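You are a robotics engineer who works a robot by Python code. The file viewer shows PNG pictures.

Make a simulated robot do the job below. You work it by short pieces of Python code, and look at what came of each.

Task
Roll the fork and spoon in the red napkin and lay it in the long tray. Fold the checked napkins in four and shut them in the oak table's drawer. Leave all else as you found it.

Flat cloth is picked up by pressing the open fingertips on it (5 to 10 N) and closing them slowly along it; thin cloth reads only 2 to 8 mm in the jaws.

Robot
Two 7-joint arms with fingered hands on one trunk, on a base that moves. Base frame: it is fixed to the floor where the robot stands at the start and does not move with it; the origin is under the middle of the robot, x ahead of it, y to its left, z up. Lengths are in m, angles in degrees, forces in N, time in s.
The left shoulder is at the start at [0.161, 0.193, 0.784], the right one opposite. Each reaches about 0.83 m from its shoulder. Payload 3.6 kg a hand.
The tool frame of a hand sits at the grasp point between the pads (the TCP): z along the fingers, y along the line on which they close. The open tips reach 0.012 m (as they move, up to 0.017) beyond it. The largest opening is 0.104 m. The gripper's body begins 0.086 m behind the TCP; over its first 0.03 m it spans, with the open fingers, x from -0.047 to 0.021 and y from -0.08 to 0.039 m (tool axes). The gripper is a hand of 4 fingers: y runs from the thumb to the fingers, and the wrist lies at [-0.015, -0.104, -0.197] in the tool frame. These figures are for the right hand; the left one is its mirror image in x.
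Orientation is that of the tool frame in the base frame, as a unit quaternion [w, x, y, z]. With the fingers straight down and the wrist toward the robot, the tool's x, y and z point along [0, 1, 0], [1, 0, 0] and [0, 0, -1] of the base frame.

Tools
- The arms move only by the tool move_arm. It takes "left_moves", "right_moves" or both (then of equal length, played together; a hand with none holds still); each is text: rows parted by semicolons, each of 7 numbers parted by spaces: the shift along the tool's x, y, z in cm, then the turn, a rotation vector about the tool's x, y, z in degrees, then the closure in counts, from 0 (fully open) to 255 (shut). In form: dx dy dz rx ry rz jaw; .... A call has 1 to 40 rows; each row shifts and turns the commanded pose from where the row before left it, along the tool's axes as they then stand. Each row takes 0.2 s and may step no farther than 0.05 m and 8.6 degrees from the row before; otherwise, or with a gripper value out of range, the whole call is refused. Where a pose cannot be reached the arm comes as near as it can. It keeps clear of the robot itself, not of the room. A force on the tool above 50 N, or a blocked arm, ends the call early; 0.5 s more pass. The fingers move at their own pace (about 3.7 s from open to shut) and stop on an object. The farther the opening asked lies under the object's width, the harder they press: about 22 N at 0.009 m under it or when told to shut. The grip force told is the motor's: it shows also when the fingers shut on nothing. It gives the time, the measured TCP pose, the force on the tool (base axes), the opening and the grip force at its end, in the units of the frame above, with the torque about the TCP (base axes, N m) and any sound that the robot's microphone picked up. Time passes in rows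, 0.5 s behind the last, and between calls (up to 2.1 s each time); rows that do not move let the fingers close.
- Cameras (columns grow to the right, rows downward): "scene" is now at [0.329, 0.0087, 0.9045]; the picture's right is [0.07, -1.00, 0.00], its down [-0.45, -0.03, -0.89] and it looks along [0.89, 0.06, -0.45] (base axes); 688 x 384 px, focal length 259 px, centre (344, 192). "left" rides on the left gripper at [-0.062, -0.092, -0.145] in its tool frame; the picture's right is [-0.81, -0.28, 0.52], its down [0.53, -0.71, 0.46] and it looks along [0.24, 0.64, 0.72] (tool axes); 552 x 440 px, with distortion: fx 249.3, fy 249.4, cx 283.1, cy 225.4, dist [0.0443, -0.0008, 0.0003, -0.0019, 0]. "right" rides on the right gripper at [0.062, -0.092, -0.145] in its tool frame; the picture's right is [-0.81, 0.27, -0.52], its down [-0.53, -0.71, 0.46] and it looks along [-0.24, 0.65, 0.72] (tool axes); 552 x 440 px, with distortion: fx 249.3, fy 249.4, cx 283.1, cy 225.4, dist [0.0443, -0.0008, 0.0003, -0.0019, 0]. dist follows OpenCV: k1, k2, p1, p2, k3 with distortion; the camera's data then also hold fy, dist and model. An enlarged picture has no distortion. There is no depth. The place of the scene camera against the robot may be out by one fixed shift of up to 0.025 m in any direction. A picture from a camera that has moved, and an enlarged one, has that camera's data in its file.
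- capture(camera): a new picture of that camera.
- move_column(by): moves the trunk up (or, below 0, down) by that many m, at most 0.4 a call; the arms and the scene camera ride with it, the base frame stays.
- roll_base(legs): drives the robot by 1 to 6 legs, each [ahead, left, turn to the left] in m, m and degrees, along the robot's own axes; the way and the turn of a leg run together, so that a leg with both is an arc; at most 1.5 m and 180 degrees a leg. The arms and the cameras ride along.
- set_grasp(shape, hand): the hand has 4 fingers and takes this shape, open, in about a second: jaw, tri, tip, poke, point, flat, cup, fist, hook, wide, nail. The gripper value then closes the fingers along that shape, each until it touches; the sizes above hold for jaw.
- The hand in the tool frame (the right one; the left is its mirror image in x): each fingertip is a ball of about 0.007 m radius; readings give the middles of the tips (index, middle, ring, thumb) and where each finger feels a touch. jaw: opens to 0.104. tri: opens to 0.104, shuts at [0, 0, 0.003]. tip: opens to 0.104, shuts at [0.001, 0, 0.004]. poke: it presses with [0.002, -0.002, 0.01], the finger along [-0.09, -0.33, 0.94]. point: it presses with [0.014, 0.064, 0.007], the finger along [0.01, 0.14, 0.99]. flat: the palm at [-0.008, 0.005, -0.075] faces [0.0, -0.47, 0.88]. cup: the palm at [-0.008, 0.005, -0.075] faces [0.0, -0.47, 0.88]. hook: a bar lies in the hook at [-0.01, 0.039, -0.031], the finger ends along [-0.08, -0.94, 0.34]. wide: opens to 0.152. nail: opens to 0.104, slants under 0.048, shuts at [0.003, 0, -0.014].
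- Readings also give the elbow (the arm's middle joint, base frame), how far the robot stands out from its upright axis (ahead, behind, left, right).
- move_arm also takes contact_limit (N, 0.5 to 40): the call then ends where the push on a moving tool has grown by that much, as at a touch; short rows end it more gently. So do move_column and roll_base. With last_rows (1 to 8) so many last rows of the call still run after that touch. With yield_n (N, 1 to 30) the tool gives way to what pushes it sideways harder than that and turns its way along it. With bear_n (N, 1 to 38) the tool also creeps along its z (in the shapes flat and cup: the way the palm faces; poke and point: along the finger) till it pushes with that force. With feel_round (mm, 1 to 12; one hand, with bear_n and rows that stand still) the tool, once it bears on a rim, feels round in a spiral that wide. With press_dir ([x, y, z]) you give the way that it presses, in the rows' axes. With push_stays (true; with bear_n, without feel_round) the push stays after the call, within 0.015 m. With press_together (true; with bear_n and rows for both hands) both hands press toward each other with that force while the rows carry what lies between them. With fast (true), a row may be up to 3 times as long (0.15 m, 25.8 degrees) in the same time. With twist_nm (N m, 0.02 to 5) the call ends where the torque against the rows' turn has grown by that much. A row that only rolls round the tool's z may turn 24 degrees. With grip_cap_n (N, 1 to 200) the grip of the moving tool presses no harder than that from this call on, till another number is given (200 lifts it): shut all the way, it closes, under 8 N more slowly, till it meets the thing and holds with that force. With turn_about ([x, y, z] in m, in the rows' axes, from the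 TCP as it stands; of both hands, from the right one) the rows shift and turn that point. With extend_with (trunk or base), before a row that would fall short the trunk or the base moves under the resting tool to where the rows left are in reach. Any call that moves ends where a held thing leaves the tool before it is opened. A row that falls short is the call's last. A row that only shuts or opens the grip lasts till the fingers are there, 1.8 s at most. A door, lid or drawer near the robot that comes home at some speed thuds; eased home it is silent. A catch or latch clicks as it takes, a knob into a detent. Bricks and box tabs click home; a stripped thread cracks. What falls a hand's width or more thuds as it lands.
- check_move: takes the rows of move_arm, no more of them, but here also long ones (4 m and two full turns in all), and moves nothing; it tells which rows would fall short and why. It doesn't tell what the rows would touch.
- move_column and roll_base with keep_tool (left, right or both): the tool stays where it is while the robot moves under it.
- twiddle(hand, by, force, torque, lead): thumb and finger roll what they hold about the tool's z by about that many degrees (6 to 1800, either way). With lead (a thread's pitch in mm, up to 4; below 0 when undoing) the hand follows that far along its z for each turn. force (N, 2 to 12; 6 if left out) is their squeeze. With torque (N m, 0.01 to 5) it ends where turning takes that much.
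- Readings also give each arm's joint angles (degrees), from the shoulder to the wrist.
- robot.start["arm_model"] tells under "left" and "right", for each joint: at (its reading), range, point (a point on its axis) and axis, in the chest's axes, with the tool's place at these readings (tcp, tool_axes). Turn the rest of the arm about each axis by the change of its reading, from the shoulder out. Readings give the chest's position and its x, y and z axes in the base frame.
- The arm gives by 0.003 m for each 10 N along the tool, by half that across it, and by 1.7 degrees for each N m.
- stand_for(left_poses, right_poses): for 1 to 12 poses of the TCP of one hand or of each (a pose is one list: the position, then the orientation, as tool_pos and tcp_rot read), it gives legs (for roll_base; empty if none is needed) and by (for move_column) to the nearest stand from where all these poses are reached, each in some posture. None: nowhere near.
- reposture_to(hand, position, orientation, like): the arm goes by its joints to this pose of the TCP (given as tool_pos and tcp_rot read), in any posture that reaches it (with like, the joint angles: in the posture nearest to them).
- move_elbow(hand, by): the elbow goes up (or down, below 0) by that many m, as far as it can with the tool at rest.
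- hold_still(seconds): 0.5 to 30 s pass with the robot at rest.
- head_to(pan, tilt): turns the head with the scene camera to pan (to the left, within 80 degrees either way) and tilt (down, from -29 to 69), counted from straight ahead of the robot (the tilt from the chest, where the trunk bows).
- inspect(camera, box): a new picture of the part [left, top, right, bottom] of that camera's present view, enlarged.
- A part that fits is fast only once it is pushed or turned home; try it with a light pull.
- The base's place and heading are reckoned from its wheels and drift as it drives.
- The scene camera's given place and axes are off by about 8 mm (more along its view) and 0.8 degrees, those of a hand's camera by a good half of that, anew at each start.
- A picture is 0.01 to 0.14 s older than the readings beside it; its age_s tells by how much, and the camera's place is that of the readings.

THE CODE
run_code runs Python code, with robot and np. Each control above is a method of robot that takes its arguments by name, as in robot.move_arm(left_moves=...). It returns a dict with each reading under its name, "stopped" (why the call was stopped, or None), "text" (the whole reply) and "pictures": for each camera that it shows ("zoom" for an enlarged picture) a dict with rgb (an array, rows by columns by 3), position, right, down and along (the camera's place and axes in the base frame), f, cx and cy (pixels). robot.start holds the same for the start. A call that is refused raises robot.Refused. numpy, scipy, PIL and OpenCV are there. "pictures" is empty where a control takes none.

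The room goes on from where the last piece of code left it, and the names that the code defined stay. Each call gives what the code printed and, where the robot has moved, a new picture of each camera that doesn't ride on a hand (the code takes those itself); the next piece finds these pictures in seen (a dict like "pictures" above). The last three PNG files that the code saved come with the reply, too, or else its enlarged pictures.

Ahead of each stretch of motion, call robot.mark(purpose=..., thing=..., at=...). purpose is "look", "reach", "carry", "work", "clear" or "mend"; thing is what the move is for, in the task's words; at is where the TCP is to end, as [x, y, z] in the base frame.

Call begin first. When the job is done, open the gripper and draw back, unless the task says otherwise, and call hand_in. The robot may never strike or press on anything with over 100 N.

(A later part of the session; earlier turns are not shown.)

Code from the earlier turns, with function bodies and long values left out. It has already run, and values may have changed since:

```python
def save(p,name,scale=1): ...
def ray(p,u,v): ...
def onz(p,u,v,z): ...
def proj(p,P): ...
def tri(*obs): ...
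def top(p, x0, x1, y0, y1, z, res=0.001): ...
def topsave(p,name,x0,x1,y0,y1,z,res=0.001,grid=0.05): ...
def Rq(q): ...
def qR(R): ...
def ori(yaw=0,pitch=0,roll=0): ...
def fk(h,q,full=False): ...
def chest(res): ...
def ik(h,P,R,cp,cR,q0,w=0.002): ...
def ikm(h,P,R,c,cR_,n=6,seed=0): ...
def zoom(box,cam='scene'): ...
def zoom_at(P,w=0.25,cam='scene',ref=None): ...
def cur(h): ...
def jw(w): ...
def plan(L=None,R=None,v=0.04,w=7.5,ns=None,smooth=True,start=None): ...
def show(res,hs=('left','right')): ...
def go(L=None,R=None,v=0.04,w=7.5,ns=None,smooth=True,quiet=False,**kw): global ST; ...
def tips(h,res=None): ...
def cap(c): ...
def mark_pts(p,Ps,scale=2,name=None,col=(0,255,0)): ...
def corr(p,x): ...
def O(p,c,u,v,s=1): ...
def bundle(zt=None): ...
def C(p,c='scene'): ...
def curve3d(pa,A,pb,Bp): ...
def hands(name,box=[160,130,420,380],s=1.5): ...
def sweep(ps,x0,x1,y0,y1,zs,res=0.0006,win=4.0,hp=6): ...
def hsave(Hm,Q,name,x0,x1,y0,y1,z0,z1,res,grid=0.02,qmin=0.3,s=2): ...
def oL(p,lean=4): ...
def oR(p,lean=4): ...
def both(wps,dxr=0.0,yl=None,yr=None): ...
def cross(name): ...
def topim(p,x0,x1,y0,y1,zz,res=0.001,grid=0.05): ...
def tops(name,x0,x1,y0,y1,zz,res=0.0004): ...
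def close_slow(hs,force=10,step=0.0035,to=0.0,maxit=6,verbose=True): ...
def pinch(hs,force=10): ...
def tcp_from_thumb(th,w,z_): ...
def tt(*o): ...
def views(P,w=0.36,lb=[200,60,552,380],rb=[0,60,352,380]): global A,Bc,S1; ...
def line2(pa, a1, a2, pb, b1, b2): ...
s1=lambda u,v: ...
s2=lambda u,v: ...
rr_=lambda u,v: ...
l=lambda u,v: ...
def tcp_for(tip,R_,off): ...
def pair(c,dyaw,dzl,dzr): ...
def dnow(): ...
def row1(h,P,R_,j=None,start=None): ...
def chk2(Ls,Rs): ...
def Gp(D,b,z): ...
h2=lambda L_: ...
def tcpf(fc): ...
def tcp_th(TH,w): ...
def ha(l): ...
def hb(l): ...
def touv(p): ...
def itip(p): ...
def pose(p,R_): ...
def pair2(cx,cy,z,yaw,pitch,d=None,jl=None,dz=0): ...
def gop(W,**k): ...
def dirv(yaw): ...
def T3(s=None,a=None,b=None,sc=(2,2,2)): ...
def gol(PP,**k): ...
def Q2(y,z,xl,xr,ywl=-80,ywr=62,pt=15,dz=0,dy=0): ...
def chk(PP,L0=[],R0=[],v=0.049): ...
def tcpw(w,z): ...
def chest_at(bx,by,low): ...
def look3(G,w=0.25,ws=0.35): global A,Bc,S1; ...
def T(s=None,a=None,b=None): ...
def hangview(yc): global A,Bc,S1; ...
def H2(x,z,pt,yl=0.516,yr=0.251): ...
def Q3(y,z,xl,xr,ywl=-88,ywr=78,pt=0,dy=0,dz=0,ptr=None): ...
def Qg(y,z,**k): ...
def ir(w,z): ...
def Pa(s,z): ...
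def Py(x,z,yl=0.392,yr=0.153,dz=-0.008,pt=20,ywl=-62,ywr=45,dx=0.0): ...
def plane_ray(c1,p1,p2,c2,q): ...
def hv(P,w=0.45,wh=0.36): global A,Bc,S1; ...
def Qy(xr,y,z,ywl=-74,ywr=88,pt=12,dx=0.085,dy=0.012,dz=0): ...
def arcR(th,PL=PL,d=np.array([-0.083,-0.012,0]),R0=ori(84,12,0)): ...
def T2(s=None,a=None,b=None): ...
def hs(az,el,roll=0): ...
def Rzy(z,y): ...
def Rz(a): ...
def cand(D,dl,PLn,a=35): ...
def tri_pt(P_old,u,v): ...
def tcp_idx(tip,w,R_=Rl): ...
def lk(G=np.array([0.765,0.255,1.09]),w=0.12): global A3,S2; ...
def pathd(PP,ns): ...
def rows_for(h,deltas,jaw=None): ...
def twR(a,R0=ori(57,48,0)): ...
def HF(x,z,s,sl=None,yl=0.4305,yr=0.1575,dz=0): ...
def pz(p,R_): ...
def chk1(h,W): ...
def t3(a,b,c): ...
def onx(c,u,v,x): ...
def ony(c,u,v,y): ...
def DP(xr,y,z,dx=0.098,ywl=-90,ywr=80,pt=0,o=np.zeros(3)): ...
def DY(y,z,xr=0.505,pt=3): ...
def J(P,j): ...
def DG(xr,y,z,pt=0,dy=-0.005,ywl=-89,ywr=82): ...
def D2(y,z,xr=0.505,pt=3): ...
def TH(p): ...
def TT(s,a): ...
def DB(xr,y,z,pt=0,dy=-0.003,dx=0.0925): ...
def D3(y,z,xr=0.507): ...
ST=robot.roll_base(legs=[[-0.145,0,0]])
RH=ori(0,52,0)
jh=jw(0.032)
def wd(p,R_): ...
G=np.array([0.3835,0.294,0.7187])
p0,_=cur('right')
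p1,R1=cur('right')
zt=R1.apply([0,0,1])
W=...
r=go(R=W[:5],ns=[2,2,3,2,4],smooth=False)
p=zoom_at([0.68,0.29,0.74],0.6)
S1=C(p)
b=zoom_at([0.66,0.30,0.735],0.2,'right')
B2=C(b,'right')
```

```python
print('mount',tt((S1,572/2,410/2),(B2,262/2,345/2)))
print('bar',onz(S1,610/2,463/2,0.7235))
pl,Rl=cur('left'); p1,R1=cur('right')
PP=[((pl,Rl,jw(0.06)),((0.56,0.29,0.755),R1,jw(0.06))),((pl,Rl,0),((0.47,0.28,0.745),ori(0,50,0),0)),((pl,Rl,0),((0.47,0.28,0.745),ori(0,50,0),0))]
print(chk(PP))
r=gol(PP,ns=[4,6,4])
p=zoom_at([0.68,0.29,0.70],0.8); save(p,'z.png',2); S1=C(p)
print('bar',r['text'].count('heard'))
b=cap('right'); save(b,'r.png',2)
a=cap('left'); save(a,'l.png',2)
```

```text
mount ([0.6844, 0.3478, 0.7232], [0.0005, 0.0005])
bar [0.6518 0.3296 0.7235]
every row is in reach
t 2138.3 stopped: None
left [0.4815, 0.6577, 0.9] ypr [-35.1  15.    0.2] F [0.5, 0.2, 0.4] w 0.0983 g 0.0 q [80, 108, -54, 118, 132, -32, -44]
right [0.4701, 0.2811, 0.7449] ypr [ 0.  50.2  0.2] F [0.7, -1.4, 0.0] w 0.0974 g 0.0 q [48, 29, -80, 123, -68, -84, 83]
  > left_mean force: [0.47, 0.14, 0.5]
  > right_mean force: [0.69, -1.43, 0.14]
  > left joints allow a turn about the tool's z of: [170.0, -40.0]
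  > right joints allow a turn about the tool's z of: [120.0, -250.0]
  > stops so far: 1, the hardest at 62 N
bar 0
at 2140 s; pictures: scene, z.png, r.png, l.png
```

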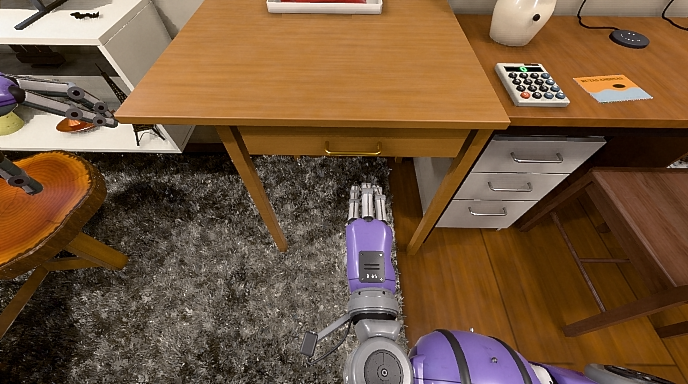

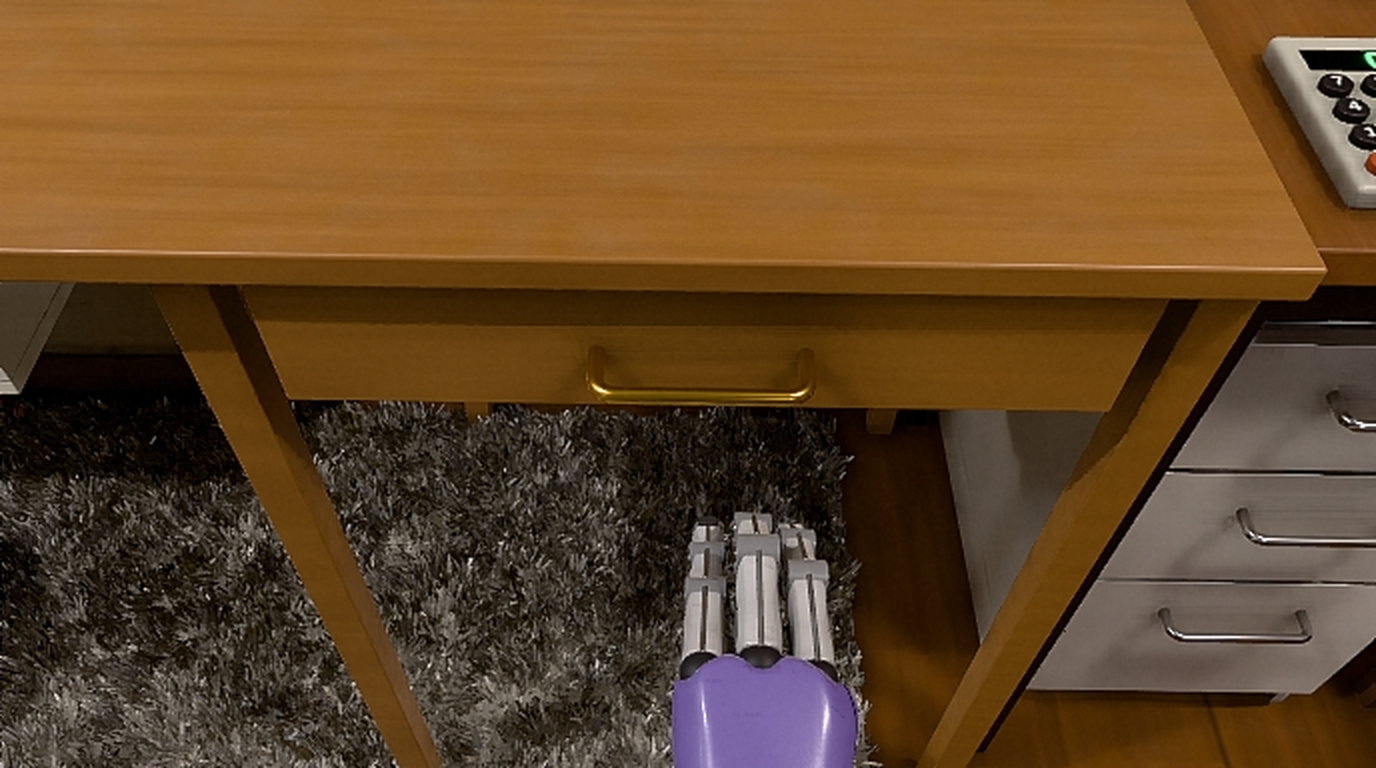

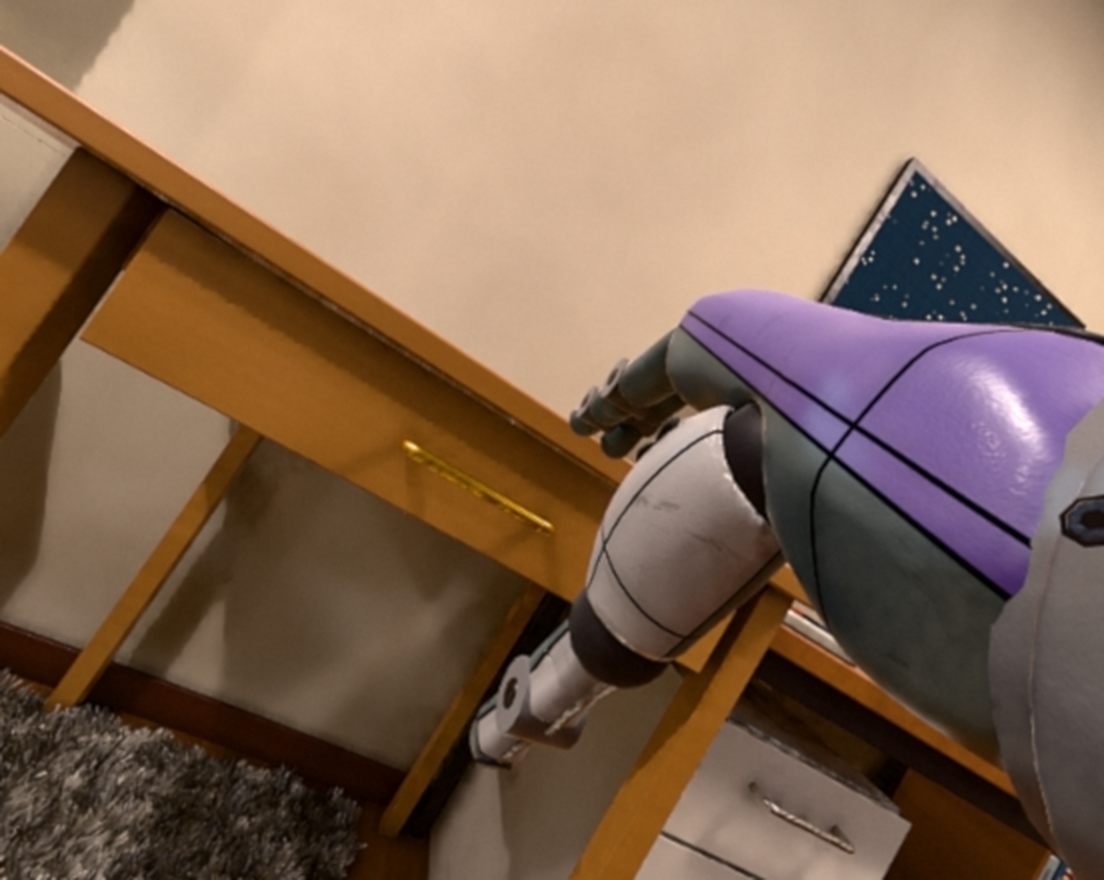

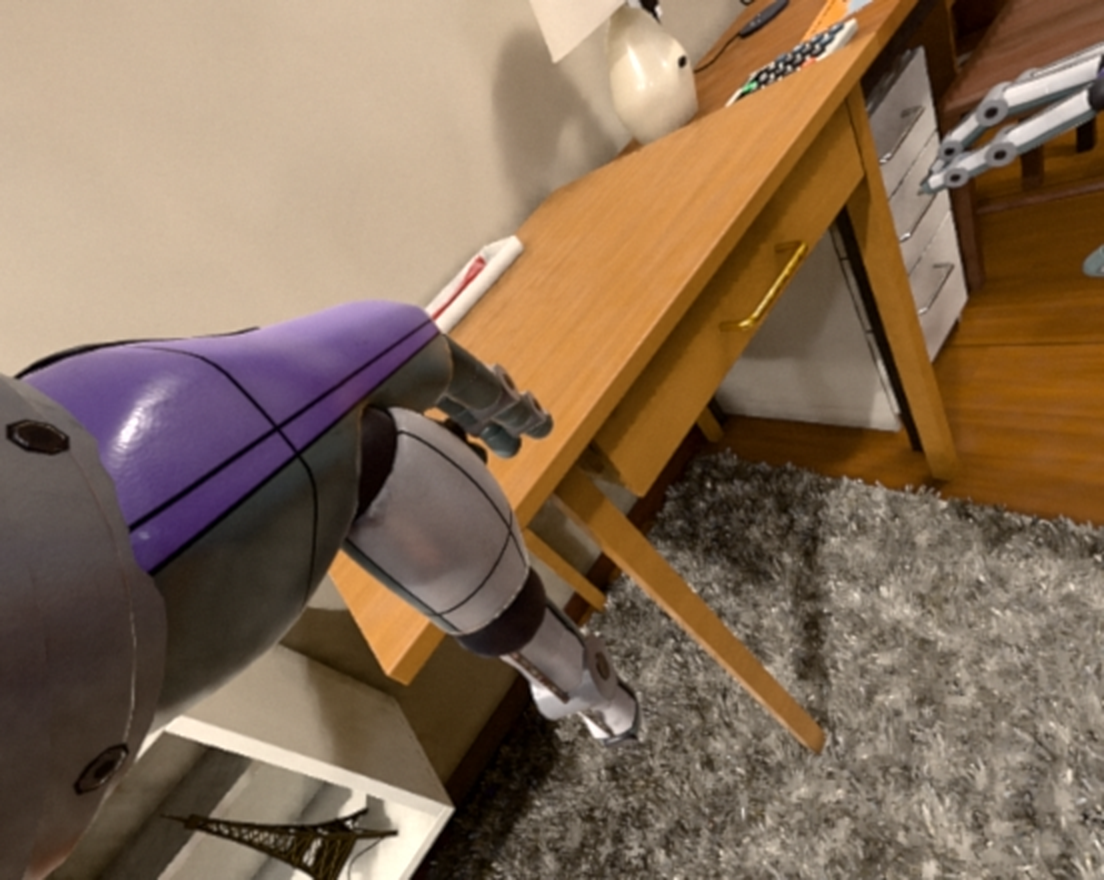

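Request:
hand_in()

```text
Handed in.
```

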